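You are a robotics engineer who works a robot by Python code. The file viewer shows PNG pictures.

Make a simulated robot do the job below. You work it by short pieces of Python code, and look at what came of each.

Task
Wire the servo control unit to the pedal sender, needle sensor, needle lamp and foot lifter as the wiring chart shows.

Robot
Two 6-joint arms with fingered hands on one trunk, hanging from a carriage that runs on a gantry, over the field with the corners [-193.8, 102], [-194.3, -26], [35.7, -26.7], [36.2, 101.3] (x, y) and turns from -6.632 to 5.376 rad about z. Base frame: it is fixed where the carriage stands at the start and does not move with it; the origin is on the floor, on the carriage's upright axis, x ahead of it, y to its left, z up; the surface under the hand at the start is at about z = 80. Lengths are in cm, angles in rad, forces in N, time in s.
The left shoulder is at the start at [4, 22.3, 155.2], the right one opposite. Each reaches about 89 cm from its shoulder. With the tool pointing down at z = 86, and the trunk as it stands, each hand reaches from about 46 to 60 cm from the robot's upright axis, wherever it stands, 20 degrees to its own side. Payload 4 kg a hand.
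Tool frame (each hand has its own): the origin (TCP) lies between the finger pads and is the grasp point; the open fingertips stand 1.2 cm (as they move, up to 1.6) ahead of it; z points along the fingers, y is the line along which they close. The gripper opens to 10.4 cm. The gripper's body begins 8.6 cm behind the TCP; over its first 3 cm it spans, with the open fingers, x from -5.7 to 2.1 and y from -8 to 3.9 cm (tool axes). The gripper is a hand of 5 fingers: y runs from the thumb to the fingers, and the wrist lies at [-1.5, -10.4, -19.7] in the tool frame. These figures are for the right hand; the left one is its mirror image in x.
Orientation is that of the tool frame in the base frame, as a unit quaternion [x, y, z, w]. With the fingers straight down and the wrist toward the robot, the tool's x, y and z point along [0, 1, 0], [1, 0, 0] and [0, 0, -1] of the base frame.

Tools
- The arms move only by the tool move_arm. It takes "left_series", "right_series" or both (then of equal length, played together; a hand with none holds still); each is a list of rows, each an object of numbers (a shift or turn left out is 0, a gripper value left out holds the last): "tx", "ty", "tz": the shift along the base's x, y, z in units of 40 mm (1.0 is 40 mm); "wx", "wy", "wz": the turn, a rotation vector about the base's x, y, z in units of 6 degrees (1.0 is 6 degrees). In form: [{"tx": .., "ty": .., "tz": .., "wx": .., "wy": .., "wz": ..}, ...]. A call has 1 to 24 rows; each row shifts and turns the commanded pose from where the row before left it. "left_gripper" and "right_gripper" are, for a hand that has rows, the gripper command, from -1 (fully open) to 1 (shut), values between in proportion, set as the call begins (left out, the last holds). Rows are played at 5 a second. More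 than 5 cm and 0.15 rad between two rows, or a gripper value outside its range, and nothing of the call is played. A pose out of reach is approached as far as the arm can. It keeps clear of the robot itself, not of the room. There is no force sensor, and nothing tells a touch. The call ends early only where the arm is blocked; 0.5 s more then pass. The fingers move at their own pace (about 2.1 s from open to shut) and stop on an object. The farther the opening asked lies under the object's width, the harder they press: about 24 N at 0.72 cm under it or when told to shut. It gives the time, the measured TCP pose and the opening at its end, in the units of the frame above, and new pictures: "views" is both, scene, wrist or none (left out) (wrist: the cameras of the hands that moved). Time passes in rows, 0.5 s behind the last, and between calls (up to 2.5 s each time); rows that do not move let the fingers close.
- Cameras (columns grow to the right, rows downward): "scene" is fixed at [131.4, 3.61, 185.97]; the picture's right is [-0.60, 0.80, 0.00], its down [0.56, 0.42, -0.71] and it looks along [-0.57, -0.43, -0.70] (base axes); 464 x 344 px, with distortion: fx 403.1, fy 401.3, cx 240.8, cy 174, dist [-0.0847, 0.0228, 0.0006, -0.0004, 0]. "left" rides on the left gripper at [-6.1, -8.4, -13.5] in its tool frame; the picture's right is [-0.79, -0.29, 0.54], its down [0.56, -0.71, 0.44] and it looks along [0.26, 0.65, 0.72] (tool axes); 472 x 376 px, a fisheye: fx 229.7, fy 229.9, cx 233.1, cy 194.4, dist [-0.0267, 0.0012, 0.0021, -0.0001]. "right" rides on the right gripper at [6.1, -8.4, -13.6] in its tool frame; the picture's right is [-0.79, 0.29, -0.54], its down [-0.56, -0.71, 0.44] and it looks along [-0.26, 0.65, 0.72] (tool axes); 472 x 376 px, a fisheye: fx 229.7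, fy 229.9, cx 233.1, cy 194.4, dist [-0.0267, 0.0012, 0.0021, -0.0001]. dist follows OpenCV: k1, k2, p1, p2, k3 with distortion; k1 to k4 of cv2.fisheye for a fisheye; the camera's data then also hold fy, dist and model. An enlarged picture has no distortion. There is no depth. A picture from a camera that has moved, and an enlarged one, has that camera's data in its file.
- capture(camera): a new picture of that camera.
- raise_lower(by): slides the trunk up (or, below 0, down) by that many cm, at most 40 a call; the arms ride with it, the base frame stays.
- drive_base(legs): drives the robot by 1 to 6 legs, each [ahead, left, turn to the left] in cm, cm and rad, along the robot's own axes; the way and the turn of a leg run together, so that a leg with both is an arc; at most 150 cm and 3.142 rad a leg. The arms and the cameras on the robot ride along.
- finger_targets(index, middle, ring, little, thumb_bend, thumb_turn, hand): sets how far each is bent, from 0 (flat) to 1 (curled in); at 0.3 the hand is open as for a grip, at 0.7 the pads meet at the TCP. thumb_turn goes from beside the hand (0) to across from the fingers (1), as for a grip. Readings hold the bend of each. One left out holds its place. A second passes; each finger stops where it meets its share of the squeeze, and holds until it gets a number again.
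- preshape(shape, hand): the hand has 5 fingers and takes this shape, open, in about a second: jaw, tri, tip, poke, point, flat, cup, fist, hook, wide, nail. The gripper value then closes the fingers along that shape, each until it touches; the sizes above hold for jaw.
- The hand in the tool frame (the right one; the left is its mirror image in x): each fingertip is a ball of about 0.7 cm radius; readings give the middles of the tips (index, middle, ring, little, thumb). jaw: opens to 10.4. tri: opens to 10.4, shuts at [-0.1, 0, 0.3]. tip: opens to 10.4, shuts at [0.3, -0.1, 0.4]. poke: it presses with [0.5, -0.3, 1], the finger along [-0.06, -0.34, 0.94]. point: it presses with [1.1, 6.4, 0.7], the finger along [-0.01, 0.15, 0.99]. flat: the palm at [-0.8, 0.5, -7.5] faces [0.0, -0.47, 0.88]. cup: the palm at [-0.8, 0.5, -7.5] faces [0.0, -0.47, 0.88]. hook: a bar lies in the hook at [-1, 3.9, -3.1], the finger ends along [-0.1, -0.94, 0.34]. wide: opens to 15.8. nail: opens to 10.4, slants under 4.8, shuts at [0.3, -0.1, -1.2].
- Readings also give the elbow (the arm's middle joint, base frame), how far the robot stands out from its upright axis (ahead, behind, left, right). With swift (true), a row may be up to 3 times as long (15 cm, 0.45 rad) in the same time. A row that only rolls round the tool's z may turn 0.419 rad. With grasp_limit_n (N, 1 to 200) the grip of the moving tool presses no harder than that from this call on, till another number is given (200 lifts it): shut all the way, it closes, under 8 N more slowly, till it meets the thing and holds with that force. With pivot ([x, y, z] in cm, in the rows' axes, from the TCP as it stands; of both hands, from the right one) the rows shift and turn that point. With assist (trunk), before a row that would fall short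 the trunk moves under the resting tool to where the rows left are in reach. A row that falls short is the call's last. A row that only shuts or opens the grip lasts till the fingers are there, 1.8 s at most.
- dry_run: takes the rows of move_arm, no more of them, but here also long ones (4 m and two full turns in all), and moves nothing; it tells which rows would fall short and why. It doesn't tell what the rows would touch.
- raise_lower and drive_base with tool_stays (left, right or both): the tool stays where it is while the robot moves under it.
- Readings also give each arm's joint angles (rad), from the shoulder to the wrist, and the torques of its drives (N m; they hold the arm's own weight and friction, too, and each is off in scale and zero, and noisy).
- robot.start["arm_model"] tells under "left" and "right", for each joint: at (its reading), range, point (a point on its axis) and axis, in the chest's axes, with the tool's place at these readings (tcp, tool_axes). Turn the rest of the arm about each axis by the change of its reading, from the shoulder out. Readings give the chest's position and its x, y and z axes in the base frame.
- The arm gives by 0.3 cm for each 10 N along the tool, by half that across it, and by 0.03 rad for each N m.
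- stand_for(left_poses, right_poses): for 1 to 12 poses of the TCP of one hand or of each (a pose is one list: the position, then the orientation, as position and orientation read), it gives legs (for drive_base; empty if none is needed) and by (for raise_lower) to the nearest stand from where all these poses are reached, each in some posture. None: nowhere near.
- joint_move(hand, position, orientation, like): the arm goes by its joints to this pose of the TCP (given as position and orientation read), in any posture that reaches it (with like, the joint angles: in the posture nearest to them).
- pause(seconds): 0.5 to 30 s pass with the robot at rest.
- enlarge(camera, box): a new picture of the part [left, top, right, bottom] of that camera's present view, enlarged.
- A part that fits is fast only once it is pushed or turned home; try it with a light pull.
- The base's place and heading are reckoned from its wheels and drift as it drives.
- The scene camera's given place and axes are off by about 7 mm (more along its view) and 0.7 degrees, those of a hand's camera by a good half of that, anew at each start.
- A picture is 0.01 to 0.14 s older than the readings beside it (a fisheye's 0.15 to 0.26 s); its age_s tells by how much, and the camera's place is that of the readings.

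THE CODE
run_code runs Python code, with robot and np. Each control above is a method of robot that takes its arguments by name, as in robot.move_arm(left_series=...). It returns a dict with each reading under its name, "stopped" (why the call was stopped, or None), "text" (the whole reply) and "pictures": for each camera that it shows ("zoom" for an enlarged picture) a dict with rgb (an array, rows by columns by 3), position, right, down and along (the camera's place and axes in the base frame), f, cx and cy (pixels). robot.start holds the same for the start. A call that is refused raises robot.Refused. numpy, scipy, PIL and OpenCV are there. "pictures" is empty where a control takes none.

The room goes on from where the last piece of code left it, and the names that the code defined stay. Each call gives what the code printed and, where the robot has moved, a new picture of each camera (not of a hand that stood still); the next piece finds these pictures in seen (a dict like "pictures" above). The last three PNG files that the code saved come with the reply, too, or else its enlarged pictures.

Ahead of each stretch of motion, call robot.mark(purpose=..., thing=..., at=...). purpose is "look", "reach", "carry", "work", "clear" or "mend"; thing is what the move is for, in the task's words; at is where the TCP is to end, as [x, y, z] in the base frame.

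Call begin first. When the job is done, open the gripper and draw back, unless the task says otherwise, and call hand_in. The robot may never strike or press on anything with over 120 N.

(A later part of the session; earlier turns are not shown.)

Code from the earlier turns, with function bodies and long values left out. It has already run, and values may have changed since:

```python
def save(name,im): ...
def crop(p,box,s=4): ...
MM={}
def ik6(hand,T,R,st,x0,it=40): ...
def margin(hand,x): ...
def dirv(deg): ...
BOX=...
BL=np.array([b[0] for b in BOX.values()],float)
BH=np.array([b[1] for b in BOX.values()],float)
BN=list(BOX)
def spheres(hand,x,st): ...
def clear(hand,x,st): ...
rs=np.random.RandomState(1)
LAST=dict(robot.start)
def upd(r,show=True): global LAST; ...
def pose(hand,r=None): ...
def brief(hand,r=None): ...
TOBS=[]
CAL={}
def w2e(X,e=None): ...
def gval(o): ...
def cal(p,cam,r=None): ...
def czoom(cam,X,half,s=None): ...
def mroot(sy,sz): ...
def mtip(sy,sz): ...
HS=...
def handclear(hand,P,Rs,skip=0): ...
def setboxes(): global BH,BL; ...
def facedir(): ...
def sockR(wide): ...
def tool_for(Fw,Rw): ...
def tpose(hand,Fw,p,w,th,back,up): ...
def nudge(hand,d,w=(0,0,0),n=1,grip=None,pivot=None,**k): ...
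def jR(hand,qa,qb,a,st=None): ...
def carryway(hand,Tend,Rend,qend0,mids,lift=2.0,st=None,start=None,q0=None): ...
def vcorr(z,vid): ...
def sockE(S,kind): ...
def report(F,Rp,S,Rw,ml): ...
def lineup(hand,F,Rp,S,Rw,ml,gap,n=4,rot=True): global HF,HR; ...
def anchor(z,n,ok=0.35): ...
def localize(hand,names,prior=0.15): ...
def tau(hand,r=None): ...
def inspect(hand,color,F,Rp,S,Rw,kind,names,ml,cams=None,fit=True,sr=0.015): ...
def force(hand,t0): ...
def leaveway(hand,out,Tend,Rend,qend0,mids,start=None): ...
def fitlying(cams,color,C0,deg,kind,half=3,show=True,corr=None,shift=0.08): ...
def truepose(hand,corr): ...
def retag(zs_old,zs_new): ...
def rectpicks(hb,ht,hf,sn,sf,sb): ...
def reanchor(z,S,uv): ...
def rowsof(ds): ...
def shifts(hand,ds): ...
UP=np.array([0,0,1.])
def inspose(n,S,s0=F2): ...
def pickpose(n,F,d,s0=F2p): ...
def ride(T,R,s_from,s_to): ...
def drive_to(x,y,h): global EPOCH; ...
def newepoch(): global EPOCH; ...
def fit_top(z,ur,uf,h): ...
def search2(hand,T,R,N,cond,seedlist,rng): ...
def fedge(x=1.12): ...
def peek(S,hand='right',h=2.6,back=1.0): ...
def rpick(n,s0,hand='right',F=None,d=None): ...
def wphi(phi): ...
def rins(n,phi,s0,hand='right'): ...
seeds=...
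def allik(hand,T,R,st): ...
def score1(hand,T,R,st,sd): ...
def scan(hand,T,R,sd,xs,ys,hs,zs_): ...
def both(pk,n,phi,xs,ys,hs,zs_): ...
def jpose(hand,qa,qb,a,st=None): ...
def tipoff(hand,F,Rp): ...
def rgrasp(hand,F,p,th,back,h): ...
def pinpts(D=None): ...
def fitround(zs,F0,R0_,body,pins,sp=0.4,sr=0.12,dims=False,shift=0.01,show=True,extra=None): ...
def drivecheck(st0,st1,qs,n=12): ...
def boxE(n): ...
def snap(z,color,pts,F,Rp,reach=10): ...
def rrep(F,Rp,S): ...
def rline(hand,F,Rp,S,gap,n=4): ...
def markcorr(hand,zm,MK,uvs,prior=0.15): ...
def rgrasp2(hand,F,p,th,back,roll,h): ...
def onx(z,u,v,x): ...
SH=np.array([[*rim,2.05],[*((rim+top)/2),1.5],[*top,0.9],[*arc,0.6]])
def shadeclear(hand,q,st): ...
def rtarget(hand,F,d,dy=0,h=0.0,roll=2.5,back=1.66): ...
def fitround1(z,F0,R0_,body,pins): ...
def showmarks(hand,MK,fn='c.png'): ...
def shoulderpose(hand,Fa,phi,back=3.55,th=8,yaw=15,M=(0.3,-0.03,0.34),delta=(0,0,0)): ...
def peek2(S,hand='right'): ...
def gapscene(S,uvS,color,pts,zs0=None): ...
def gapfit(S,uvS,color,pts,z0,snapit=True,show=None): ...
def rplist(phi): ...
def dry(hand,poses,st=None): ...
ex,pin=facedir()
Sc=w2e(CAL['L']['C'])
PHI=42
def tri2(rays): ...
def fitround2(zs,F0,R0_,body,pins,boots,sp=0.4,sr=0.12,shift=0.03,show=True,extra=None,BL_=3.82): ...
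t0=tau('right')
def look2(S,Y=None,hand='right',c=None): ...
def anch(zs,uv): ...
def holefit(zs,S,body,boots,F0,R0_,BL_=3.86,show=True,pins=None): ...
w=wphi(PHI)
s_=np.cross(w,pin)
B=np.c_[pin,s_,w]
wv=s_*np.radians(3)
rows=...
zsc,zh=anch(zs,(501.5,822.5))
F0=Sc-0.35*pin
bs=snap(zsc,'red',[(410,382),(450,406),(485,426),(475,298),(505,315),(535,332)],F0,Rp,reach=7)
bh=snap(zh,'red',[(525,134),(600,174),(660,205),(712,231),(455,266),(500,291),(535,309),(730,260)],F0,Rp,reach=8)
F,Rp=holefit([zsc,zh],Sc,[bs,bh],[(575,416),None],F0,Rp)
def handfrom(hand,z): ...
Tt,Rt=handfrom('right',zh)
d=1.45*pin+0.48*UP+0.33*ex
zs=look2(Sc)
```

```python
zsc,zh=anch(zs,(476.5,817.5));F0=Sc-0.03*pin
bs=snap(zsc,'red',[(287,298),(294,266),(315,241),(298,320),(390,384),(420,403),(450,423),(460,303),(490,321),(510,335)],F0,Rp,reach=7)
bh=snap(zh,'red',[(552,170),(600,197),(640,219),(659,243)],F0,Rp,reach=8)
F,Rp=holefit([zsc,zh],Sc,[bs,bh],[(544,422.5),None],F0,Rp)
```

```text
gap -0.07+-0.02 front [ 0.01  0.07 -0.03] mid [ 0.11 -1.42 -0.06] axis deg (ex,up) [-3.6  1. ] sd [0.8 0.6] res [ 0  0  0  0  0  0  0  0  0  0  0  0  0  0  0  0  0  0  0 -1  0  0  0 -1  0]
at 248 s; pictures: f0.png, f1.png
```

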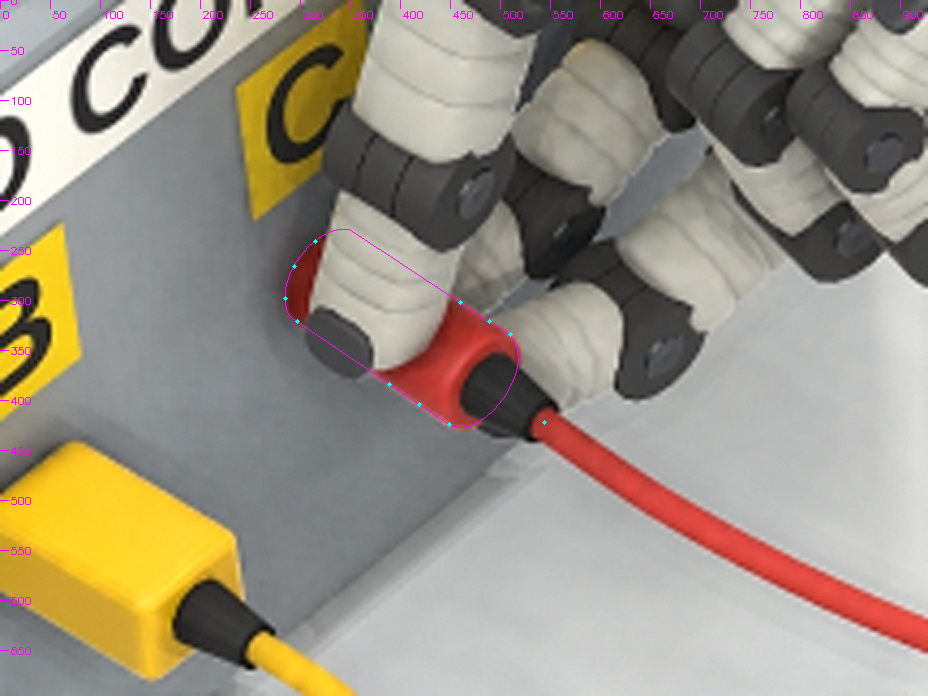

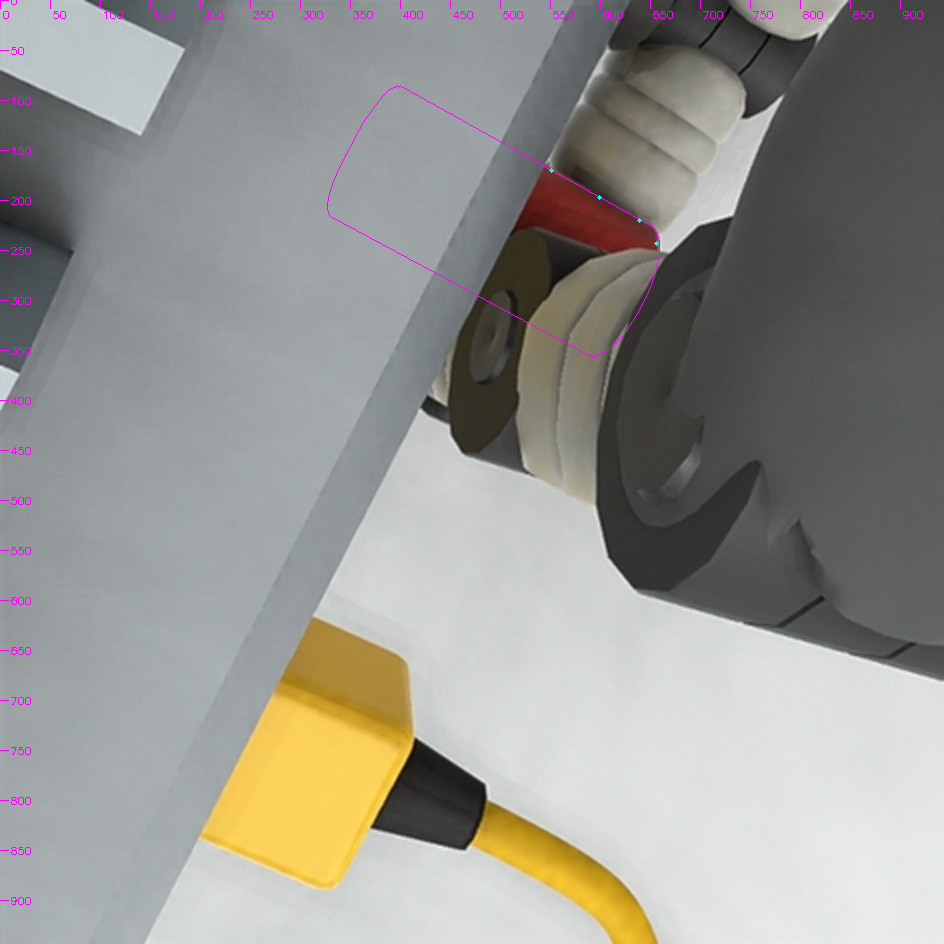

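```python
robot.mark(purpose='work',thing='red plug in socket C (light pull)',at=(pose('right')[0]-0.2*pin).round(1).tolist())
d=-1.3*pin-0.58*UP-0.38*ex
shifts('right',[d/3]*3+[0*d,0*d])
brief('right');force('right',t0)
zs=look2(Sc)
```

```text
t 249.5 pos [57.72, -74.17, 85.79] open 0.71 q [ 0.007  0.749  1.143  0.682 -1.134  2.803] chest [35.02, -0.78, 142.82] stopped None
 tips [[0.62, 0.86, 0.33], [-1.02, 0.8, 0.39], [-2.69, -0.42, -6.54], [-4.32, -0.75, -7.1], [0.01, -1.24, 0.16]] bend [0.69, 0.69, 1.0, 1.0, 0.65, 1.0] tau [8.89, 7.93, 0.69, 4.51, -0.23, -0.08, -0.22]
force by the hand (ex,in,up) N [ 1.  -3.2  0.6]
at 250 s; pictures: scene, left, a.png, b.png
```

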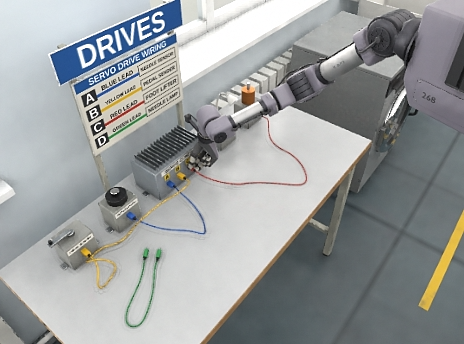

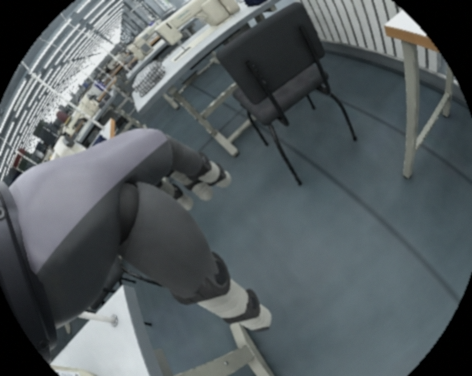

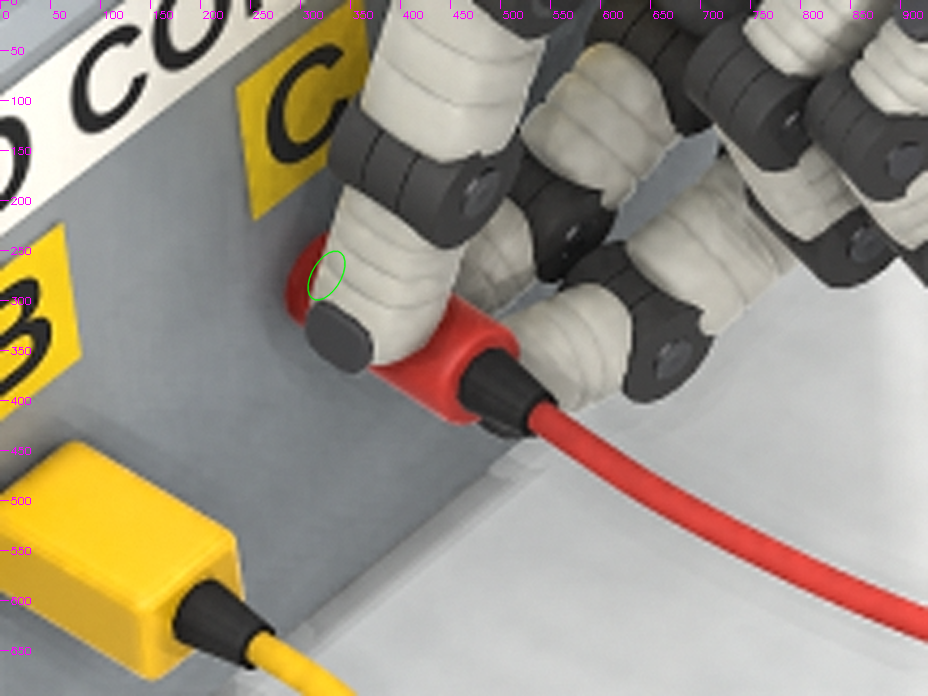

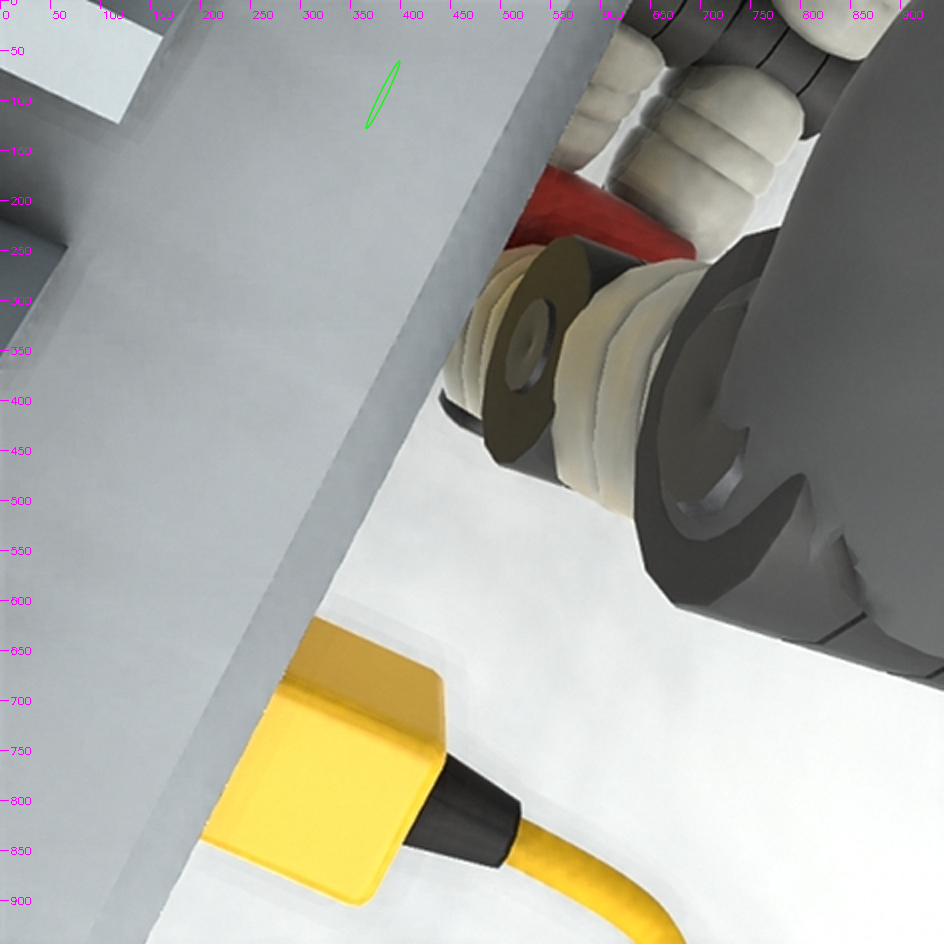

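```python
print(HS,SH,seeds,sep='\n')
print({k:(np.round(v[0],1).tolist(),np.round(v[1],1).tolist()) for k,v in BOX.items()})
print(MM['left']['rg'])
SD=w2e(CAL['L']['D']);SLp=w2e(CAL['L']['lamp']);print(SD,SLp)
z=czoom('scene',[95,-58,80],22);save('a.png',np.asarray(crop(z,[0,0,z['rgb'].shape[1],z['rgb'].shape[0]],2)['rgb']))
z=czoom('scene',SLp+[0,0,9],14);save('b.png',np.asarray(crop(z,[0,0,z['rgb'].shape[1],z['rgb'].shape[0]],2)['rgb']))
```

```text
[[  1.3   3.2  -6.8   1.1]
 [ -1.    3.3  -6.8   1.1]
 [ -3.    3.1  -7.    1.1]
 [ -5.    2.6  -7.6   1.1]
 [ -1.    3.1  -3.    1. ]
 [ -3.    2.9  -3.5   1. ]
 [ -5.    2.5  -4.4   1. ]
 [  0.9   2.6  -2.9   1. ]
 [ -1.5   0.5 -10.    2.5]
 [  0.3  -4.   -5.    1.5]
 [  0.3  -5.5  -9.    2. ]
 [  6.1  -7.9 -13.6   1.3]]
[[ 34.522 -72.994 101.76    2.05 ]
 [ 34.522 -74.307 102.683   1.5  ]
 [ 34.522 -75.62  103.606   0.9  ]
 [ 34.522 -78.314 103.767   0.6  ]]
[array([ 0. ,  0.5,  1.3,  0. , -0.8, -2. ]), array([-0.3,  0.2,  1.4,  0.7, -1.6, -1.9]), array([ 0. ,  0.5,  1.3,  0. , -0.8,  0. ]), array([ 0. ,  0.5,  1.3,  0. , -0.8,  2. ]), array([-0.6,  0.7,  1.4,  2.4,  0.6,  2. ]), array([-0.6,  0.4,  1.7,  2.4,  1. , -0.5]), array([ 0. ,  0.5,  1.3, -1. , -1. , -1. ]), array([ 0. ,  0.5,  1.3,  1. , -1. ,  1. ])]
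{'table': ([-2, -96, 70], [128.0, -29.5, 80.1]), 'ctl': ([47.7, -89.0, 80.0], [72.7, -76.0, 94.8]), 'lampbox': ([29.3, -85.0, 80.0], [39.1, -75.8, 90.0]), 'lamp': ([31.7, -81.8, 89.0], [36.7, -76.8, 105.0]), 'shade': ([31.7, -77.8, 99.0], [36.7, -70.8, 105.0]), 'lift': ([11.3, -85.0, 80.0], [21.1, -75.7, 90.0]), 'coil': ([13.2, -82.7, 89.0], [19.2, -76.7, 99.0]), 'ns': ([81.2, -85.0, 80.0], [91.0, -76.2, 93.0]), 'ped': ([99.2, -85.0, 80.0], [109.0, -76.3, 92.0]), 'sign': ([37, -96, 80], [88, -90, 140]), 'wall': ([-100, -130, 0], [200, -97, 250]), 'washer': ([-70, -100, 0], [-6, -30, 90])}
[[-1.152  2.967]
 [-0.401  2.566]
 [ 0.035  2.513]
 [-2.862  2.862]
 [-2.007  2.007]
 [-3.002  3.002]]
[ 52.382 -75.927  85.425] [ 34.181 -75.787  85.427]
at 250 s; pictures: a.png, b.png
```

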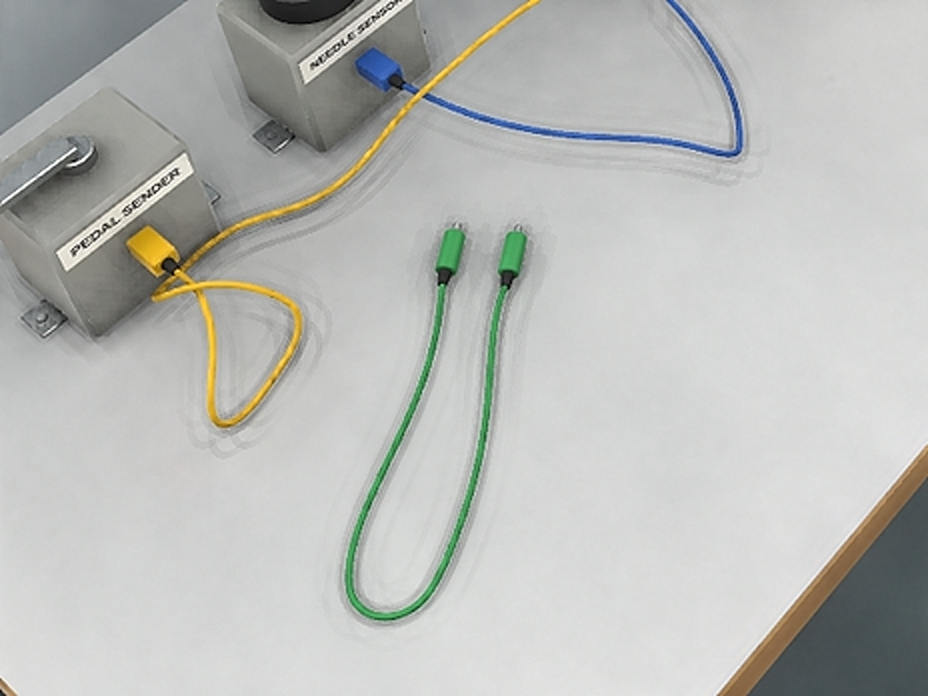

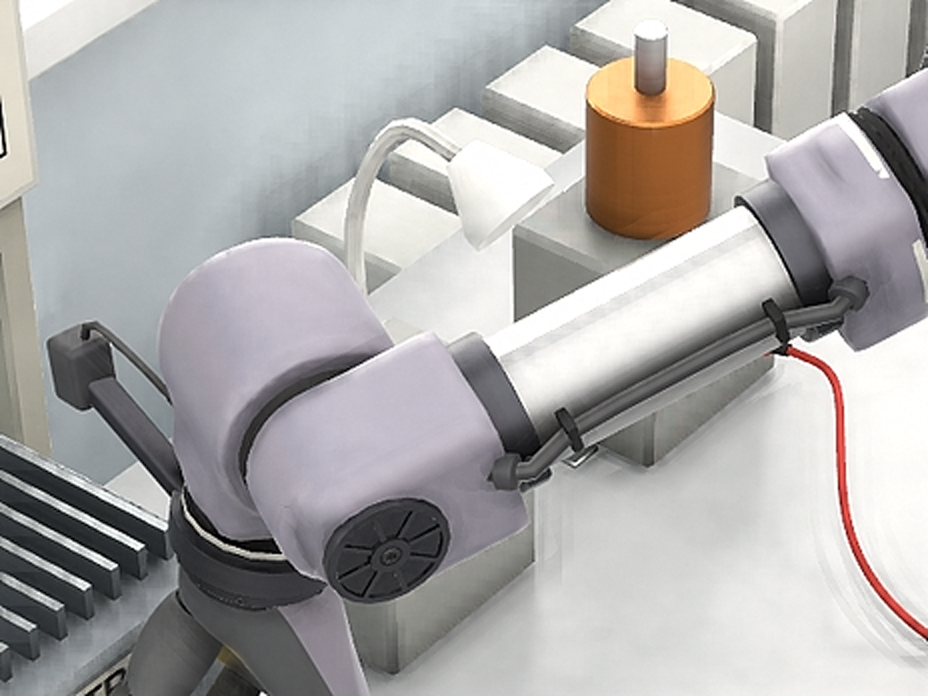

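```python
SH[:,:3]+=SLp-np.array([34.522,-75.62,85.43]) if abs(SH[0,0]-34.522)<1e-2 else 0
FM=np.array([[0.65,1.75,0.42,0.7],[0.8,2.6,-0.7,0.75],[0.9,3.3,-1.8,0.95],[1.1,3.6,-3.6,0.85],[1.3,3.7,-5.5,1.1],[-1,1.8,0.42,0.7],[-1,2.7,-0.7,0.75],[-1,3.5,-1.9,0.95],[-1,3.8,-3.7,0.85],[-1,3.9,-5.7,1.1],[-3,2.9,-3.5,1],[-5,2.5,-4.4,1]])
def plugclear(hand,T,R,S):
    H=FM.copy()
    if hand=='left':H[:,0]*=-1
    X=T+H[:,:3]@R.T;t=np.linspace(0,6,25);A_=S-t[:,None]*pin;r=np.where(t<2.8,0.65,np.where(t<3.8,0.35,0.17))
    d=np.linalg.norm(X[:,None]-A_[None],axis=2)-r[None]-H[:,3:4];i,j=np.unravel_index(d.argmin(),d.shape);return round(float(d[i,j]),2),int(i)
for phi in (10,0,-5,-10,-15,-20,-30,-40):
    T,R=tpose('left',SD,pin,wphi(phi),np.radians(10),1.7,0.0)
    wr=T+R@np.array([1.5,-10.4,-19.7]);cam=T+R@np.array([-6.1,-7.9,-13.6])
    print(phi,'red plug',plugclear('left',T,R,Sc),'wrist',wr.round(1),'to shade',round(float((np.linalg.norm(SH[:,:3]-wr,axis=1)-SH[:,3]).min()),1),'cam',cam.round(1),handclear('left',[T],[R]))
for phi in (30,20,10,0,-10,-20,-30,-45,-60,-70):
    T,R=tpose('left',SLp,pin,wphi(phi),np.radians(10),1.7,0.0)
    wr=T+R@np.array([1.5,-10.4,-19.7]);cam=T+R@np.array([-6.1,-7.9,-13.6])
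    H=HS*[-1,1,1,1];X=T+H[:,:3]@R.T;dd=(np.linalg.norm(X[:,None]-SH[None,:,:3],axis=2)-H[:,3:4]-SH[None,:,3])
    print(phi,'wrist',wr.round(1),'to shade',round(float((np.linalg.norm(SH[:,:3]-wr,axis=1)-SH[:,3]).min()),1),'hand to shade',dd.min().round(1),'cam',cam.round(1),handclear('left',[T],[R]))
```

```text
10 red plug (1.61, 6) wrist [ 38.8 -69.4 102.9] to shade 4.0 cam [ 42.  -77.9  98.7] [(0.3, 'ctl', 7)]
0 red plug (1.09, 7) wrist [ 42.1 -69.4 105. ] to shade 7.3 cam [ 44.5 -78.  100.3] [(0.3, 'ctl', 7)]
-5 red plug (0.73, 7) wrist [ 43.8 -69.4 105.8] to shade 9.0 cam [ 45.8 -78.  100.9] [(0.3, 'ctl', 7)]
-10 red plug (0.39, 7) wrist [ 45.6 -69.4 106.5] to shade 10.9 cam [ 47.2 -78.  101.4] [(0.3, 'ctl', 7)]
-15 red plug (0.08, 7) wrist [ 47.5 -69.4 107. ] to shade 12.7 cam [ 48.6 -78.  101.8] [(0.3, 'ctl', 7)]
-20 red plug (-0.2, 7) wrist [ 49.4 -69.4 107.3] to shade 14.6 cam [ 50.1 -78.  102.1] [(0.3, 'ctl', 7)]
-30 red plug (-0.5, 7) wrist [ 53.2 -69.5 107.5] to shade 18.2 cam [ 53.  -78.  102.2] [(0.3, 'ctl', 7)]
-40 red plug (-0.8, 8) wrist [ 57.  -69.5 107.1] to shade 21.7 cam [ 55.9 -78.  101.9] [(0.3, 'ctl', 7)]
30 wrist [ 15.5 -69.2  97.2] to shade 17.6 hand to shade 4.4 cam [ 19.9 -77.8  94.4] [(-0.6, 'coil', 11)]
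20 wrist [ 17.8 -69.2 100.3] to shade 14.9 hand to shade 3.1 cam [ 21.7 -77.8  96.7] [(0.2, 'lampbox', 7)]
10 wrist [ 20.6 -69.2 102.9] to shade 12.1 hand to shade 2.3 cam [ 23.8 -77.8  98.7] [(0.2, 'lampbox', 7)]
0 wrist [ 23.9 -69.2 105. ] to shade 9.5 hand to shade 2.2 cam [ 26.3 -77.8 100.3] [(0.2, 'lampbox', 7)]
-10 wrist [ 27.4 -69.3 106.5] to shade 7.1 hand to shade 2.7 cam [ 29.  -77.8 101.4] [(0.2, 'lampbox', 7)]
-20 wrist [ 31.2 -69.3 107.3] to shade 5.4 hand to shade 1.0 cam [ 31.9 -77.8 102.1] [(-1.3, 'lamp', 11)]
-30 wrist [ 35.  -69.3 107.5] to shade 4.9 hand to shade -0.1 cam [ 34.8 -77.9 102.2] [(-1.3, 'lamp', 11)]
-45 wrist [ 40.7 -69.4 106.6] to shade 6.9 hand to shade 2.4 cam [ 39.1 -77.9 101.5] [(0.2, 'lampbox', 7)]
-60 wrist [ 46.  -69.4 104.2] to shade 10.6 hand to shade 4.7 cam [ 43.1 -77.9  99.7] [(0.2, 'lampbox', 7)]
-70 wrist [ 49.  -69.4 101.9] to shade 13.3 hand to shade 6.5 cam [ 45.4 -77.9  97.9] [(0.2, 'lampbox', 7)]
at 250 s; pictures: none, as the robot has not moved
```

```python
import time as _t
G={n:(w2e(CAL['L'][n])+dirv(-145)*1.4) for n in('g1','g2')};print(G)
def lpose(S,phi,out=0):
    T,R=tpose('left',S,pin,wphi(phi),np.radians(9),1.7,0.2);return T-out*pin,R
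def sc2(hand,poses,st,sd):
    best=(-1,None)
    for s0_ in sd:
        w=9;q=s0_;qs=[]
        for T,R in poses:
            q,s=ik6(hand,T,R,st,q,it=25)
            if q is None:w=-1;break
            w=min(w,margin(hand,q),q[1]+0.35,s/15,clear(hand,q,st)[0]/5,shadeclear(hand,q,st)[0]/5);qs.append(q)
        if w>best[0]:best=(w,qs)
    return best
sdl=[np.array([0.,0.5,1.3,0,-0.9,0.]),np.array([0.,0.5,1.3,0,-0.9,-1.6]),np.array([0.,0.5,1.3,0,-0.9,1.6])]
t_=_t.time();res_=[]
for x in (35,25,15,5):
    for y in (-25,-18):
        for h in (-0.9,-1.2,-1.5,-1.8,-2.1):
            st=(x,y,h,142.8)
            a=sc2('left',[lpose(SD,-5,-0.6),lpose(SD,-5,4.3)],st,sdl)
            Tg,Rg=rtarget('left',G['g2'],-145.3,0,0);b=sc2('left',[(Tg,Rg),(Tg+4*UP,Rg)],st,sdl[:1])
            c=sc2('left',[lpose(SLp,0,-0.6),lpose(SLp,0,4.3)],st,sdl)
            if max(a[0],b[0],c[0])>0.1:print(st,'D %.2f'%a[0],a[1] and a[1][0].round(2),'| pick %.2f'%b[0],b[1] and b[1][0].round(2),'| lamp %.2f'%c[0],c[1] and c[1][0].round(2))
print(_t.time()-t_)
```

```text
{'g1': array([ 90.327, -64.204,  80.771]), 'g2': array([ 88.055, -60.904,  80.789])}
(35, -25, -0.9, 142.8) D -1.00 None | pick 0.30 [ 0.45 -0.04  0.84  0.19 -0.61 -0.13] | lamp -1.00 None
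(35, -25, -1.2, 142.8) D -1.00 None | pick 0.44 [ 0.14  0.23  1.2   0.26 -0.65  0.18] | lamp -1.00 None
(35, -25, -1.5, 142.8) D -1.00 None | pick 0.36 [-0.24  0.52  1.37  0.2  -0.5   0.72] | lamp -1.00 None
(35, -18, -1.2, 142.8) D -1.00 None | pick 0.39 [ 0.37  0.15  0.91  0.19 -0.58  0.15] | lamp -1.00 None
(35, -18, -1.5, 142.8) D -0.20 [ 0.58 -0.35  0.54 -0.93 -1.25  2.1 ] | pick 0.38 [-0.01  0.44  1.2   0.23 -0.55  0.57] | lamp -1.00 None
(35, -18, -1.8, 142.8) D -0.30 [ 0.34 -0.13  1.03 -0.71 -1.44  2.02] | pick 0.23 [-0.47  0.69  1.25 -0.05 -0.33  1.39] | lamp -1.00 None
(25, -25, -1.2, 142.8) D -1.00 None | pick 0.30 [ 0.39  0.37  0.81  0.6  -0.57 -0.15] | lamp -1.00 None
(25, -25, -1.5, 142.8) D -0.54 [ 0.27 -0.24  1.1  -0.82 -1.3   1.79] | pick 0.25 [-0.09  0.66  1.09  0.68 -0.41  0.31] | lamp -1.00 None
(25, -18, -1.5, 142.8) D -0.41 [ 0.53 -0.2   0.7  -0.8  -1.22  1.92] | pick 0.25 [ 0.2   0.58  0.84  0.69 -0.46  0.12] | lamp -1.00 None
(25, -18, -1.8, 142.8) D -0.41 [ 0.28  0.05  1.14 -0.53 -1.42  1.92] | pick 0.14 [-0.34  0.8   0.98  0.66 -0.19  0.71] | lamp 0.02 [ 0.46 -0.28  0.75 -0.91 -1.45  2.21]
(5, -25, -2.1, 142.8) D 0.20 [-0.61  0.87  1.56  0.28 -1.19  2.43] | pick -1.00 None | lamp 0.06 [-0.25  0.33  1.63 -0.29 -1.62  2.21]
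2.572453498840332
at 250 s; pictures: none, as the robot has not moved
```

```python
def sc3(hand,poses,st,sd):
    best=(-9,None,None)
    for s0_ in sd:
        q=s0_;qs=[];lim=np.full(5,9.);nm=''
        for T,R in poses:
            q,s=ik6(hand,T,R,st,q,it=25)
            if q is None:lim=None;break
            c=clear(hand,q,st);v=np.array([margin(hand,q),q[1]+0.35,s/15,c[0]/5,shadeclear(hand,q,st)[0]/5])
            if v[3]<lim[3]:nm=c[1]+str(c[2])
            lim=np.minimum(lim,v);qs.append(q)
        if lim is not None and lim.min()>best[0]:best=(float(lim.min()),qs[0].round(2),(lim.round(2).tolist(),nm))
    return best
sdl=[np.array([0.,0.5,1.3,0,-0.9,0.]),np.array([0.,0.5,1.3,0,-1.2,2.0]),np.array([0,0.5,1.3,2.4,1.0,-1.0]),np.array([0,0.5,1.3,-2.4,1.0,-1.0]),np.array([0,0.5,1.3,1.0,-1.0,-1.0])]
t_=_t.time();resD=[]
for phi in (-5,-10):
  for x in (35,25,15,5,-5,-15):
    for y in (-25,-17,-9):
        for h in (-0.9,-1.2,-1.5,-1.8,-2.1,-2.4):
            for z in (133,142.8,153):
                st=(x,y,h,z);a=sc3('left',[lpose(SD,phi,-0.6),lpose(SD,phi,4.3)],st,sdl)
                if a[0]>0.1:resD.append((round(a[0],2),phi,st,a[1],a[2]))
resD.sort(key=lambda o:-o[0])
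for o in resD[:45]:print(*o)
print(_t.time()-t_)
```

```text
0.46 -10 (35, -17, -2.4, 153) [-0.15  0.39  1.21 -0.02 -1.32  2.47] ([0.47, 0.7, 0.67, 0.46, 0.8], 'shade15')
0.43 -10 (25, -17, -2.4, 153) [-0.32  0.55  1.21  0.15 -1.17  2.48] ([0.43, 0.87, 0.66, 0.47, 0.8], 'shade15')
0.43 -10 (15, -9, -2.4, 142.8) [-0.47  1.12  0.97 -2.26  0.96 -1.  ] ([0.44, 1.47, 0.43, 0.76, 1.1], 'shade16')
0.42 -10 (15, -17, -2.4, 153) [-0.44  0.67  1.09  0.31 -0.96  2.44] ([0.44, 1.0, 0.55, 0.42, 0.76], 'shade15')
0.41 -10 (35, -25, -2.4, 153) [-0.34  0.31  1.43 -0.11 -1.37  2.56] ([0.41, 0.58, 0.69, 0.56, 0.9], 'shade15')
0.39 -10 (25, -17, -2.4, 142.8) [-0.58  1.11  1.45 -2.44  1.2  -0.58] ([0.39, 1.46, 0.45, 0.76, 1.1], 'shade16')
0.39 -10 (25, -9, -2.4, 142.8) [-0.32  0.81  1.39  0.4  -1.36  2.46] ([0.39, 1.16, 0.47, 0.44, 0.78], 'shade15')
0.39 -10 (5, -17, -2.1, 142.8) [-0.27  1.04  1.06 -2.48  1.03 -1.2 ] ([0.39, 1.39, 0.48, 0.76, 1.08], 'shade16')
0.38 -5 (15, -9, -2.4, 142.8) [-0.42  1.1   1.01 -2.41  1.06 -0.94] ([0.45, 1.45, 0.46, 0.38, 0.72], 'shade16')
0.37 -10 (35, -9, -2.4, 142.8) [-0.08  0.6   1.37  0.17 -1.55  2.4 ] ([0.41, 0.93, 0.57, 0.37, 0.72], 'shade15')
0.36 -5 (-5, -17, -2.1, 142.8) [-0.2   1.05  0.74 -2.45  0.85 -1.42] ([0.41, 1.4, 0.36, 0.38, 0.72], 'shade16')
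0.36 -10 (35, -9, -2.4, 133) [-0.18  1.11  1.49 -2.45  1.59 -0.72] ([0.41, 1.46, 0.36, 0.76, 1.1], 'shade16')
0.35 -5 (25, -25, -2.4, 153) [-0.48  0.44  1.4  -0.03 -1.28  2.6 ] ([0.35, 0.73, 0.67, 0.38, 0.7], 'shade16')
0.35 -10 (35, -17, -2.4, 142.8) [-0.31  0.56  1.66  0.15 -1.62  2.54] ([0.35, 0.86, 0.53, 0.54, 0.88], 'shade15')
0.35 -10 (15, -25, -2.1, 142.8) [-0.48  0.7   1.7   0.19 -1.38  2.38] ([0.51, 1.05, 0.49, 0.35, 0.68], 'shade15')
0.34 -5 (35, -25, -2.4, 153) [-0.3   0.27  1.38 -0.2  -1.43  2.55] ([0.42, 0.55, 0.7, 0.34, 0.64], 'shade15')
0.34 -5 (5, -9, -2.4, 142.8) [-0.47  1.11  0.7  -2.21  0.82 -1.22] ([0.39, 1.46, 0.34, 0.38, 0.72], 'shade16')
0.34 -10 (35, -25, -2.4, 142.8) [-0.49  0.46  1.86  0.04 -1.67  2.61] ([0.34, 0.71, 0.52, 0.63, 0.98], 'shade15')
0.34 -10 (25, -25, -2.4, 153) [-0.53  0.49  1.44  0.06 -1.21  2.61] ([0.34, 0.77, 0.66, 0.62, 0.96], 'shade15')
0.32 -5 (25, -25, -1.5, 153) [ 0.38 -0.03  0.88  2.5   1.15 -1.34] ([0.34, 0.32, 0.43, 0.38, 0.72], 'shade16')
0.32 -5 (-5, -25, -1.8, 133) [-0.17  1.15  1.33 -2.54  1.23 -1.33] ([0.32, 1.5, 0.32, 0.38, 0.72], 'shade16')
0.32 -10 (-5, -17, -2.1, 142.8) [-0.2   1.05  0.65 -2.28  0.8  -1.57] ([0.59, 1.4, 0.32, 0.76, 1.08], 'shade16')
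0.31 -5 (25, -17, -1.5, 142.8) [ 0.54 -0.04  0.95  2.54  1.35 -1.48] ([0.31, 0.31, 0.47, 0.38, 0.72], 'shade16')
0.31 -5 (5, -9, -2.1, 133) [-0.03  1.12  1.05 -2.55  1.27 -1.3 ] ([0.31, 1.47, 0.34, 0.38, 0.72], 'shade16')
0.31 -5 (-15, -25, -1.8, 133) [-0.08  1.17  0.96 -2.43  1.   -1.63] ([0.43, 1.52, 0.31, 0.38, 0.72], 'shade16')
0.31 -10 (35, -9, -2.4, 153) [ 0.13  0.44  0.82 -0.01 -1.19  2.35] ([0.57, 0.77, 0.45, 0.31, 0.64], 'shade15')
0.31 -10 (5, -25, -2.1, 142.8) [-0.64  1.17  1.33 -2.41  0.94 -0.88] ([0.31, 1.52, 0.42, 0.76, 1.1], 'shade16')
0.31 -10 (5, -9, -2.1, 133) [-0.05  1.15  1.   -2.42  1.21 -1.36] ([0.45, 1.5, 0.31, 0.76, 1.08], 'shade16')
0.31 -10 (5, -9, -2.4, 142.8) [-0.49  1.11  0.64 -2.02  0.76 -1.37] ([0.35, 1.46, 0.31, 0.76, 1.08], 'shade16')
0.3 -5 (25, -25, -1.5, 142.8) [ 0.25 -0.03  1.4   2.56  1.47 -1.58] ([0.3, 0.32, 0.69, 0.38, 0.72], 'shade16')
0.3 -5 (25, -17, -1.5, 133) [ 0.5  -0.05  1.33  2.55  1.63 -1.67] ([0.31, 0.3, 0.69, 0.38, 0.72], 'shade16')
0.3 -5 (15, -17, -2.1, 133) [-0.28  1.17  1.56 -2.53  1.48 -0.89] ([0.34, 1.52, 0.3, 0.38, 0.72], 'shade16')
0.3 -5 (5, -25, -2.1, 142.8) [-0.59  1.13  1.37 -2.55  1.06 -0.83] ([0.3, 1.48, 0.46, 0.38, 0.72], 'shade16')
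0.3 -10 (5, -25, -2.4, 153) [-0.73  0.7   1.1   0.35 -0.71  2.54] ([0.3, 1.01, 0.45, 0.54, 0.88], 'shade15')
0.29 -5 (25, -17, -2.4, 142.8) [-0.51  1.05  1.46 -2.56  1.34 -0.59] ([0.29, 1.4, 0.48, 0.38, 0.72], 'shade16')
0.29 -5 (25, -9, -1.5, 133) [ 0.85 -0.04  0.72  2.55  1.42 -1.51] ([0.31, 0.31, 0.29, 0.38, 0.72], 'shade16')
0.29 -5 (15, -25, -2.4, 153) [-0.63  0.59  1.31  0.11 -1.07  2.64] ([0.29, 0.88, 0.64, 0.38, 0.7], 'shade16')
0.29 -5 (5, -25, -2.4, 153) [-0.7   0.67  1.1   0.23 -0.8   2.59] ([0.29, 0.98, 0.51, 0.38, 0.68], 'shade16')
0.29 -5 (-5, -9, -2.1, 133) [ 0.03  1.15  0.69 -2.45  1.03 -1.58] ([0.42, 1.5, 0.29, 0.38, 0.72], 'shade16')
0.29 -10 (25, -25, -2.1, 133) [-0.34  1.06  1.9  -2.57  1.67 -0.68] ([0.29, 1.41, 0.35, 0.76, 1.1], 'shade16')
0.29 -10 (15, -25, -2.4, 153) [-0.67  0.63  1.33  0.21 -0.97  2.63] ([0.29, 0.92, 0.61, 0.65, 1.0], 'shade15')
0.29 -10 (-15, -25, -1.8, 133) [-0.05  1.16  0.87 -2.3   0.98 -1.75] ([0.56, 1.51, 0.29, 0.76, 1.08], 'shade16')
0.28 -5 (35, -25, -1.8, 153) [ 0.2   0.03  1.13  2.58  1.36 -1.17] ([0.28, 0.36, 0.61, 0.38, 0.72], 'shade16')
0.28 -5 (35, -17, -2.4, 133) [-0.35  1.12  1.76 -2.48  1.72 -0.49] ([0.28, 1.47, 0.34, 0.38, 0.72], 'shade16')
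0.28 -10 (35, -17, -2.4, 133) [-0.44  1.23  1.76 -2.34  1.55 -0.42] ([0.46, 1.58, 0.28, 0.76, 1.08], 'shade16')
25.253289699554443
at 250 s; pictures: none, as the robot has not moved
```

```python
def scall(hand,poses,st,sd):
    out=[]
    for s0_ in sd:
        q=s0_;qs=[];lim=np.full(5,9.);nm=''
        for T,R in poses:
            q,s=ik6(hand,T,R,st,q,it=25)
            if q is None:lim=None;break
            c=clear(hand,q,st);v=np.array([margin(hand,q),q[1]+0.35,s/15,c[0]/5,shadeclear(hand,q,st)[0]/5])
            if v[3]<lim[3]:nm=c[1]+str(c[2])
            lim=np.minimum(lim,v);qs.append(q)
        if lim is not None and not any(np.abs(qs[0]-o[1]).max()<0.1 for o in out):out.append((round(float(lim.min()),2),qs[0].round(2),(lim.round(2).tolist(),nm)))
    return out
def fam(q):return ('A' if q[4]<0 else ('B+' if q[3]>0 else 'B-'))+('p' if q[5]>0 else 'n')
sdr=[np.array([0.,0.5,1.3,0,-1.2,-2.2]),np.array([0.,0.5,1.3,0,-1.2,2.4]),np.array([0,0.5,1.3,2.4,1.2,0.5]),np.array([0,0.5,1.3,-2.4,1.2,0.5])]
Tg,Rg=rtarget('right',G['g2'],-145.3,0,0);resP=[];t_=_t.time()
for x in (35,):
    for y in (-25,-18):
        for h in (-0.3,0,0.3,0.6,0.9,1.2,1.5):
            for z in (118,125,133,142.8):
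                for a in scall('right',[(Tg,Rg),(Tg+4*UP,Rg)],(x,y,h,z),sdr):
                    if a[0]>0.05:resP.append((a[0],fam(a[1]),(x,y,h,z),a[1],a[2]))
resP.sort(key=lambda o:-o[0])
for o in resP[:30]:print(*o)
print(_t.time()-t_)
```

```text
0.25 An (35, -25, 0.6, 133) [ 0.06  0.95  0.97  1.54 -1.75 -2.06] ([0.26, 1.3, 0.25, 1.44, 6.14], 'ped16')
0.21 B-p (35, -25, 0.6, 125) [-0.09  1.12  0.81 -1.43  1.77  0.84] ([0.24, 1.47, 0.21, 0.44, 5.54], 'ped15')
0.21 B-p (35, -25, 0.6, 133) [ 0.18  0.94  0.45 -1.76  1.75  0.62] ([0.23, 1.29, 0.21, 0.64, 6.26], 'ped15')
0.16 An (35, -25, 0.6, 125) [-0.2   1.23  1.26  1.92 -1.64 -1.9 ] ([0.37, 1.58, 0.16, 1.44, 5.62], 'ped16')
0.16 An (35, -18, 0.6, 125) [-0.12  1.21  1.    1.84 -1.77 -2.11] ([0.24, 1.56, 0.16, 1.44, 6.3], 'ped16')
0.15 B-p (35, -25, 0.9, 133) [-0.59  1.07  0.55 -0.97  1.56  0.51] ([0.19, 1.42, 0.15, 0.75, 7.36], 'ped15')
0.14 B-p (35, -18, 0.6, 125) [ 0.04  1.13  0.49 -1.58  1.86  0.58] ([0.14, 1.48, 0.18, 0.68, 6.32], 'ped15')
0.09 An (35, -25, 0.9, 133) [-0.7   1.24  0.95  2.33 -1.37 -2.32] ([0.09, 1.59, 0.15, 1.44, 8.04], 'ped16')
1.7763607501983643
at 250 s; pictures: none, as the robot has not moved
```

```python
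Tg,Rg=rtarget('left',G['g2'],-145.3,0,0);res2=[];t_=_t.time()
sdp=[np.array([-0.3,0.7,1.2,0,-0.4,1.2]),np.array([-0.5,0.7,1.2,-1.0,-0.4,2.5]),np.array([-0.5,0.9,1.2,-1.5,0.4,2.5]),np.array([-0.5,0.9,1.2,1.5,0.4,0.0]),np.array([-0.5,0.9,1.2,-2.5,0.5,-2.0]),np.array([-0.5,0.9,1.2,2.5,0.5,-2.0])]
sdi=[np.array([0.,0.3,1.3,0,-1.3,2.3]),np.array([0,0.1,1.3,2.5,1.2,-1.3]),np.array([-0.3,1.0,1.3,-2.4,1.2,-1.0])]
for x in (35,30):
    for y in (-25,-20,-15):
        for h in (-1.6,-1.75,-1.9,-2.05,-2.2):
            for z in (138,143,148,153):
                st=(x,y,h,z)
                b=[o for o in scall('left',[lpose(SD,-8,-0.6),lpose(SD,-8,4.3)],st,sdi) if o[0]>0.0]
                if not b:continue
                a=[o for o in scall('left',[(Tg,Rg),(Tg+4*UP,Rg)],st,sdp) if o[0]>0.0]
                for a_ in a:
                    for b_ in b:res2.append((min(a_[0],b_[0]),round(float(np.abs(a_[1]-b_[1]).max()),2),st,a_[0],a_[1],b_[0],b_[1],b_[2]))
res2.sort(key=lambda o:-o[0])
for o in [o for o in res2 if o[1]<2.4][:30]:print(*o)
print(_t.time()-t_)
```

```text
0.25 2.33 (30, -25, -1.6, 143) 0.25 [-0.34  0.67  1.26  0.31 -0.34  0.83] 0.25 [ 0.19 -0.02  1.47  2.61  1.54 -1.5 ] ([0.25, 0.33, 0.68, 0.61, 0.94], 'shade16')
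0.24 2.31 (35, -15, -1.6, 143) 0.35 [-0.04  0.51  1.15  0.22 -0.5   0.7 ] 0.24 [ 0.58 -0.1   0.87  2.53  1.39 -1.35] ([0.29, 0.24, 0.4, 0.61, 0.94], 'shade16')
0.24 2.39 (30, -20, -1.6, 138) 0.34 [-0.28  0.73  1.37  0.36 -0.5   0.84] 0.24 [ 0.34 -0.01  1.42  2.62  1.63 -1.55] ([0.24, 0.33, 0.68, 0.61, 0.94], 'shade16')
0.24 2.22 (30, -20, -1.6, 143) 0.28 [-0.16  0.62  1.16  0.4  -0.41  0.66] 0.24 [ 0.36 -0.01  1.24  2.62  1.48 -1.47] ([0.24, 0.33, 0.67, 0.61, 0.94], 'shade16')
0.24 2.21 (30, -15, -1.6, 138) 0.37 [-0.08  0.66  1.24  0.41 -0.57  0.66] 0.24 [ 0.51 -0.01  1.16  2.62  1.54 -1.5 ] ([0.24, 0.34, 0.61, 0.61, 0.94], 'shade16')
0.24 2.17 (30, -15, -1.6, 143) 0.29 [ 0.04  0.57  1.    0.44 -0.45  0.5 ] 0.24 [ 0.55 -0.01  0.93  2.61  1.38 -1.41] ([0.24, 0.34, 0.47, 0.61, 0.94], 'shade16')
0.23 2.31 (35, -20, -1.6, 148) 0.23 [-0.1   0.47  1.03  0.2  -0.33  0.7 ] 0.23 [ 0.43 -0.1   0.95  2.51  1.33 -1.31] ([0.28, 0.23, 0.47, 0.61, 0.94], 'shade16')
0.22 2.29 (35, -15, -1.6, 138) 0.44 [-0.13  0.59  1.37  0.24 -0.64  0.79] 0.22 [ 0.54 -0.11  1.11  2.53  1.55 -1.46] ([0.27, 0.22, 0.55, 0.61, 0.94], 'shade16')
0.21 2.39 (35, -25, -1.6, 148) 0.21 [-0.26  0.5   1.13  0.11 -0.28  0.86] 0.21 [ 0.24 -0.12  1.23  2.5   1.39 -1.37] ([0.26, 0.21, 0.64, 0.61, 0.94], 'shade16')
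0.21 2.34 (35, -20, -1.6, 143) 0.34 [-0.22  0.55  1.28  0.18 -0.47  0.83] 0.21 [ 0.37 -0.12  1.21  2.52  1.49 -1.43] ([0.27, 0.21, 0.62, 0.61, 0.94], 'shade16')
0.19 2.07 (30, -20, -1.6, 148) 0.19 [-0.01  0.54  0.88  0.53 -0.29  0.39] 0.26 [ 0.41 -0.01  1.    2.6   1.32 -1.37] ([0.26, 0.34, 0.53, 0.61, 0.94], 'shade16')
0.18 2.16 (30, -25, -1.6, 148) 0.18 [-0.19  0.57  1.02  0.45 -0.24  0.55] 0.26 [ 0.22 -0.02  1.27  2.61  1.39 -1.41] ([0.26, 0.33, 0.69, 0.61, 0.94], 'shade16')
0.16 1.92 (30, -15, -1.6, 148) 0.16 [ 0.23  0.51  0.64  0.65 -0.29  0.16] 0.17 [ 0.69 -0.01  0.52  2.57  1.15 -1.26] ([0.26, 0.34, 0.17, 0.61, 0.94], 'shade16')
0.12 2.11 (30, -15, -1.75, 148) 0.14 [-0.02  0.61  0.76  0.61 -0.22  0.46] 0.12 [ 0.49  0.13  0.86  2.72  1.3  -1.29] ([0.12, 0.48, 0.45, 0.61, 0.94], 'shade16')
0.11 2.34 (30, -20, -1.75, 148) 0.13 [-0.22  0.62  0.91  0.4  -0.17  0.76] 0.11 [ 0.29  0.14  1.16  2.74  1.4  -1.31] ([0.11, 0.49, 0.66, 0.61, 0.94], 'shade16')
0.1 2.24 (35, -25, -1.6, 153) 0.1 [-0.09  0.43  0.83  0.24 -0.13  0.62] 0.23 [ 0.32 -0.11  0.95  2.48  1.24 -1.25] ([0.28, 0.23, 0.47, 0.61, 0.94], 'shade16')
0.1 2.39 (30, -20, -2.2, 148) 0.1 [-0.77  0.77  0.94  1.95  0.19 -0.09] 0.15 [-0.13  0.33  1.4  -0.16 -1.47  2.3 ] ([0.51, 0.64, 0.69, 0.15, 0.48], 'shade15')
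0.09 1.57 (30, -25, -1.6, 153) 0.09 [ 0.03  0.53  0.69  1.01 -0.17 -0.12] 0.28 [ 0.3  -0.01  1.    2.58  1.22 -1.31] ([0.28, 0.33, 0.53, 0.61, 0.94], 'shade16')
0.09 2.33 (30, -25, -2.2, 148) 0.09 [-0.87  0.72  1.03  1.84  0.27  0.01] 0.2 [-0.26  0.29  1.54 -0.2  -1.49  2.34] ([0.51, 0.58, 0.68, 0.2, 0.52], 'shade15')
0.09 2.38 (30, -15, -1.75, 143) 0.23 [-0.21  0.7   1.06  0.38 -0.33  0.83] 0.09 [ 0.42  0.15  1.12  2.76  1.48 -1.37] ([0.09, 0.5, 0.62, 0.61, 0.94], 'shade16')
0.08 2.04 (35, -20, -1.6, 153) 0.11 [ 0.09  0.41  0.67  0.41 -0.15  0.39] 0.08 [ 0.64 -0.09  0.41  2.45  1.07 -1.09] ([0.29, 0.24, 0.08, 0.61, 0.94], 'shade16')
0.06 1.6 (35, -25, -1.6, 153) 0.1 [-0.09  0.43  0.83  0.24 -0.13  0.62] 0.06 [ 0.36 -0.26  0.6  -0.89 -1.09  2.22] ([0.12, 0.06, 0.38, 0.06, 0.38], 'shade15')
0.06 1.17 (35, -25, -1.6, 153) 0.06 [-0.07  0.44  0.62 -0.63  0.08  1.49] 0.06 [ 0.36 -0.26  0.6  -0.89 -1.09  2.22] ([0.12, 0.06, 0.38, 0.06, 0.38], 'shade15')
0.06 2.39 (30, -15, -2.2, 148) 0.06 [-0.62  0.8   0.81  1.95  0.08 -0.14] 0.1 [ 0.02  0.36  1.22 -0.14 -1.42  2.25] ([0.54, 0.68, 0.66, 0.1, 0.42], 'shade15')
0.04 1.71 (30, -25, -1.75, 153) 0.04 [-0.18  0.58  0.75  1.01 -0.06  0.1 ] 0.15 [ 0.18  0.12  1.14  2.72  1.3  -1.24] ([0.15, 0.46, 0.66, 0.61, 0.94], 'shade16')
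0.03 1.61 (30, -25, -2.05, 153) 0.03 [-0.38  0.55  0.44  0.49  0.31  0.94] 0.08 [-0.05  0.13  1.2  -0.4  -1.3   2.24] ([0.49, 0.44, 0.66, 0.08, 0.4], 'shade15')
0.03 1.38 (30, -20, -1.75, 153) 0.03 [ 0.07  0.61  0.51  1.5  -0.16 -0.49] 0.15 [ 0.37  0.12  0.87  2.7   1.22 -1.23] ([0.15, 0.47, 0.47, 0.61, 0.94], 'shade16')
0.02 1.27 (35, -15, -1.75, 148) 0.18 [-0.12  0.54  0.92  0.15 -0.26  0.91] 0.02 [ 0.57 -0.12  0.5  -0.69 -1.17  2.18] ([0.25, 0.2, 0.3, 0.02, 0.34], 'shade15')
10.949195623397827
at 250 s; pictures: none, as the robot has not moved
```

```python
iS=BN.index('shade');iL=BN.index('lamp')
def clear2(hand,x,st):
    S=spheres(hand,x,st);d=np.linalg.norm(np.maximum(np.maximum(BL[None]-S[:,None,:3],S[:,None,:3]-BH[None]),0),axis=2)-S[:,3:4]
    d=d[:-1].copy();d[:,iS]=99;return d.min()
def lims(hand,poses,st,q):
    lim=np.full(5,9.);qs=[]
    for T,R in poses:
        q,s=ik6(hand,T,R,st,q,it=25)
        if q is None:return None,None
        lim=np.minimum(lim,[margin(hand,q),q[1]+0.35,s/15,clear2(hand,q,st)/8,shadeclear(hand,q,st)[0]/8]);qs.append(q)
    return lim,qs
def optim(f,st0,N=500,sig=(3,3,0.1,3),fix=None):
    best=np.array(st0,float);bw=f(best)
    for k in range(N):
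        c=best+rs.randn(4)*np.array(sig)*(1 if k<N/3 else 0.3 if k<2*N/3 else 0.12);c[0]=min(c[0],35);c[1]=max(c[1],-25.3);c[3]=min(c[3],161)
        w=f(c)
        if w>bw:best,bw=c,w
    return best,bw
for phi in (-10,-14,-18):
    def f(st,v=False):
        a,qa=lims('left',[(Tg,Rg),(Tg+4*UP,Rg)],st,sdp[0]);b,qb=lims('left',[lpose(SD,phi,-0.6),lpose(SD,phi,4.3)],st,sdi[0])
        if a is None or b is None:return -9
        if v:print('  pick',a.round(2),qa[0].round(2),'\n  D',b.round(2),qb[0].round(2))
        return min(a.min(),b.min()) if qa[0][4]<0 else -5
    for s_0 in [(35,-15,-1.75,148),(33,-22,-1.9,143)]:
        b,w_=optim(f,s_0,300);print(phi,b,round(w_,2));f(b,True)
```

```text
-10 [ 34.863 -10.8    -1.781 145.096] 0.24
  pick [0.94 0.94 0.24 1.44 5.74] [-0.1   0.59  0.97  0.22 -0.35  0.89] 
  D [0.3  0.25 0.25 0.55 0.25] [ 0.68 -0.07  0.43 -0.6  -1.18  2.14]
-10 [ 35.    -10.641  -1.784 144.883] 0.25
  pick [0.94 0.94 0.25 1.44 5.74] [-0.1   0.59  0.98  0.21 -0.36  0.91] 
  D [0.3  0.25 0.25 0.55 0.25] [ 0.68 -0.07  0.44 -0.6  -1.18  2.14]
-14 [ 35.     -7.163  -1.835 140.147] 0.31
  pick [0.86 1.06 0.31 1.44 5.74] [-0.18  0.71  1.14  0.26 -0.47  1.02] 
  D [0.38 0.33 0.36 0.58 0.31] [ 0.68  0.    0.63 -0.44 -1.32  2.01]
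-14 [ 35.     -7.005  -1.834 139.781] 0.31
  pick [0.86 1.06 0.32 1.44 5.74] [-0.18  0.71  1.15  0.26 -0.48  1.02] 
  D [0.38 0.33 0.36 0.58 0.31] [ 0.69  0.    0.64 -0.44 -1.32  2.  ]
-18 [ 30.103  -3.781  -1.762 131.011] 0.38
  pick [1.04 1.19 0.38 1.44 5.72] [-0.03  0.84  1.21  0.51 -0.67  0.78] 
  D [0.39 0.38 0.38 0.58 0.39] [ 0.82  0.04  0.7  -0.32 -1.45  1.82]
-18 [ 33.748  -3.491  -1.824 132.913] 0.38
  pick [0.89 1.19 0.39 1.44 5.74] [-0.16  0.84  1.28  0.4  -0.63  0.99] 
  D [0.41 0.39 0.38 0.59 0.41] [ 0.79  0.05  0.7  -0.32 -1.44  1.89]
at 250 s; pictures: none, as the robot has not moved
```

```python
PHI=-12
def f(st,v=False,z=None):
    st=np.array(st,float)
    if z:st[3]=z
    a,qa=lims('left',[(Tg,Rg),(Tg+6*UP,Rg)],st,sdp[0]);b,qb=lims('left',[lpose(SD,PHI,-1.1),lpose(SD,PHI,4.3)],st,sdi[0])
    if a is None or b is None:return -9
    if v:print('  pick',a.round(2),qa[0].round(2),qa[1].round(2),'\n  D',b.round(2),qb[0].round(2),qb[1].round(2))
    return min(a.min(),b.min()) if qa[0][4]<0 else -5
for z in (142.8,138,134):
    b,w_=optim(lambda s:f(s,z=z),(35,-9,-1.81,z),300);b[3]=z;print(b,round(w_,2));f(b,True)
print(TOBS[0])
```

```text
[ 34.88   -8.804  -1.812 142.8  ] 0.25
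  pick [0.85 1.   0.28 1.44 5.74] [-0.13  0.65  1.05  0.24 -0.41  0.95] [-0.3   0.79  1.32  0.25 -0.54  1.13] 
  D [0.34 0.29 0.26 0.53 0.25] [ 0.71 -0.03  0.47 -0.52 -1.21  2.08] [ 0.46 -0.06  0.92 -0.52 -1.39  2.  ]
[ 35.     -3.378  -1.934 138.   ] 0.21
  pick [0.66 1.16 0.3  1.44 5.74] [-0.27  0.81  1.14  0.3  -0.46  1.16] [-0.49  1.02  1.37  0.31 -0.52  1.43] 
  D [0.48 0.44 0.27 0.53 0.21] [ 0.77  0.11  0.52 -0.4  -1.31  2.03] [ 0.52  0.09  0.98 -0.38 -1.51  1.98]
[ 35.     -0.635  -1.934 134.   ] 0.19
  pick [0.66 1.24 0.28 1.44 5.74] [-0.26  0.89  1.21  0.38 -0.55  1.14] [-0.49  1.12  1.42  0.42 -0.57  1.43] 
  D [0.37 0.46 0.19 0.52 0.2 ] [ 0.9   0.12  0.4  -0.4  -1.32  2.  ] [ 0.61  0.11  0.94 -0.37 -1.56  1.94]
{'v': 0, 'hand': 'right', 'X': array([ 63.671, -64.408,  95.487]), 'epoch': 1, 'o': array([131.4 ,   3.61, 185.97]), 'd': array([-0.511, -0.512, -0.69 ]), 'sig': 0.1, 'i': 0}
at 250 s; pictures: none, as the robot has not moved
```

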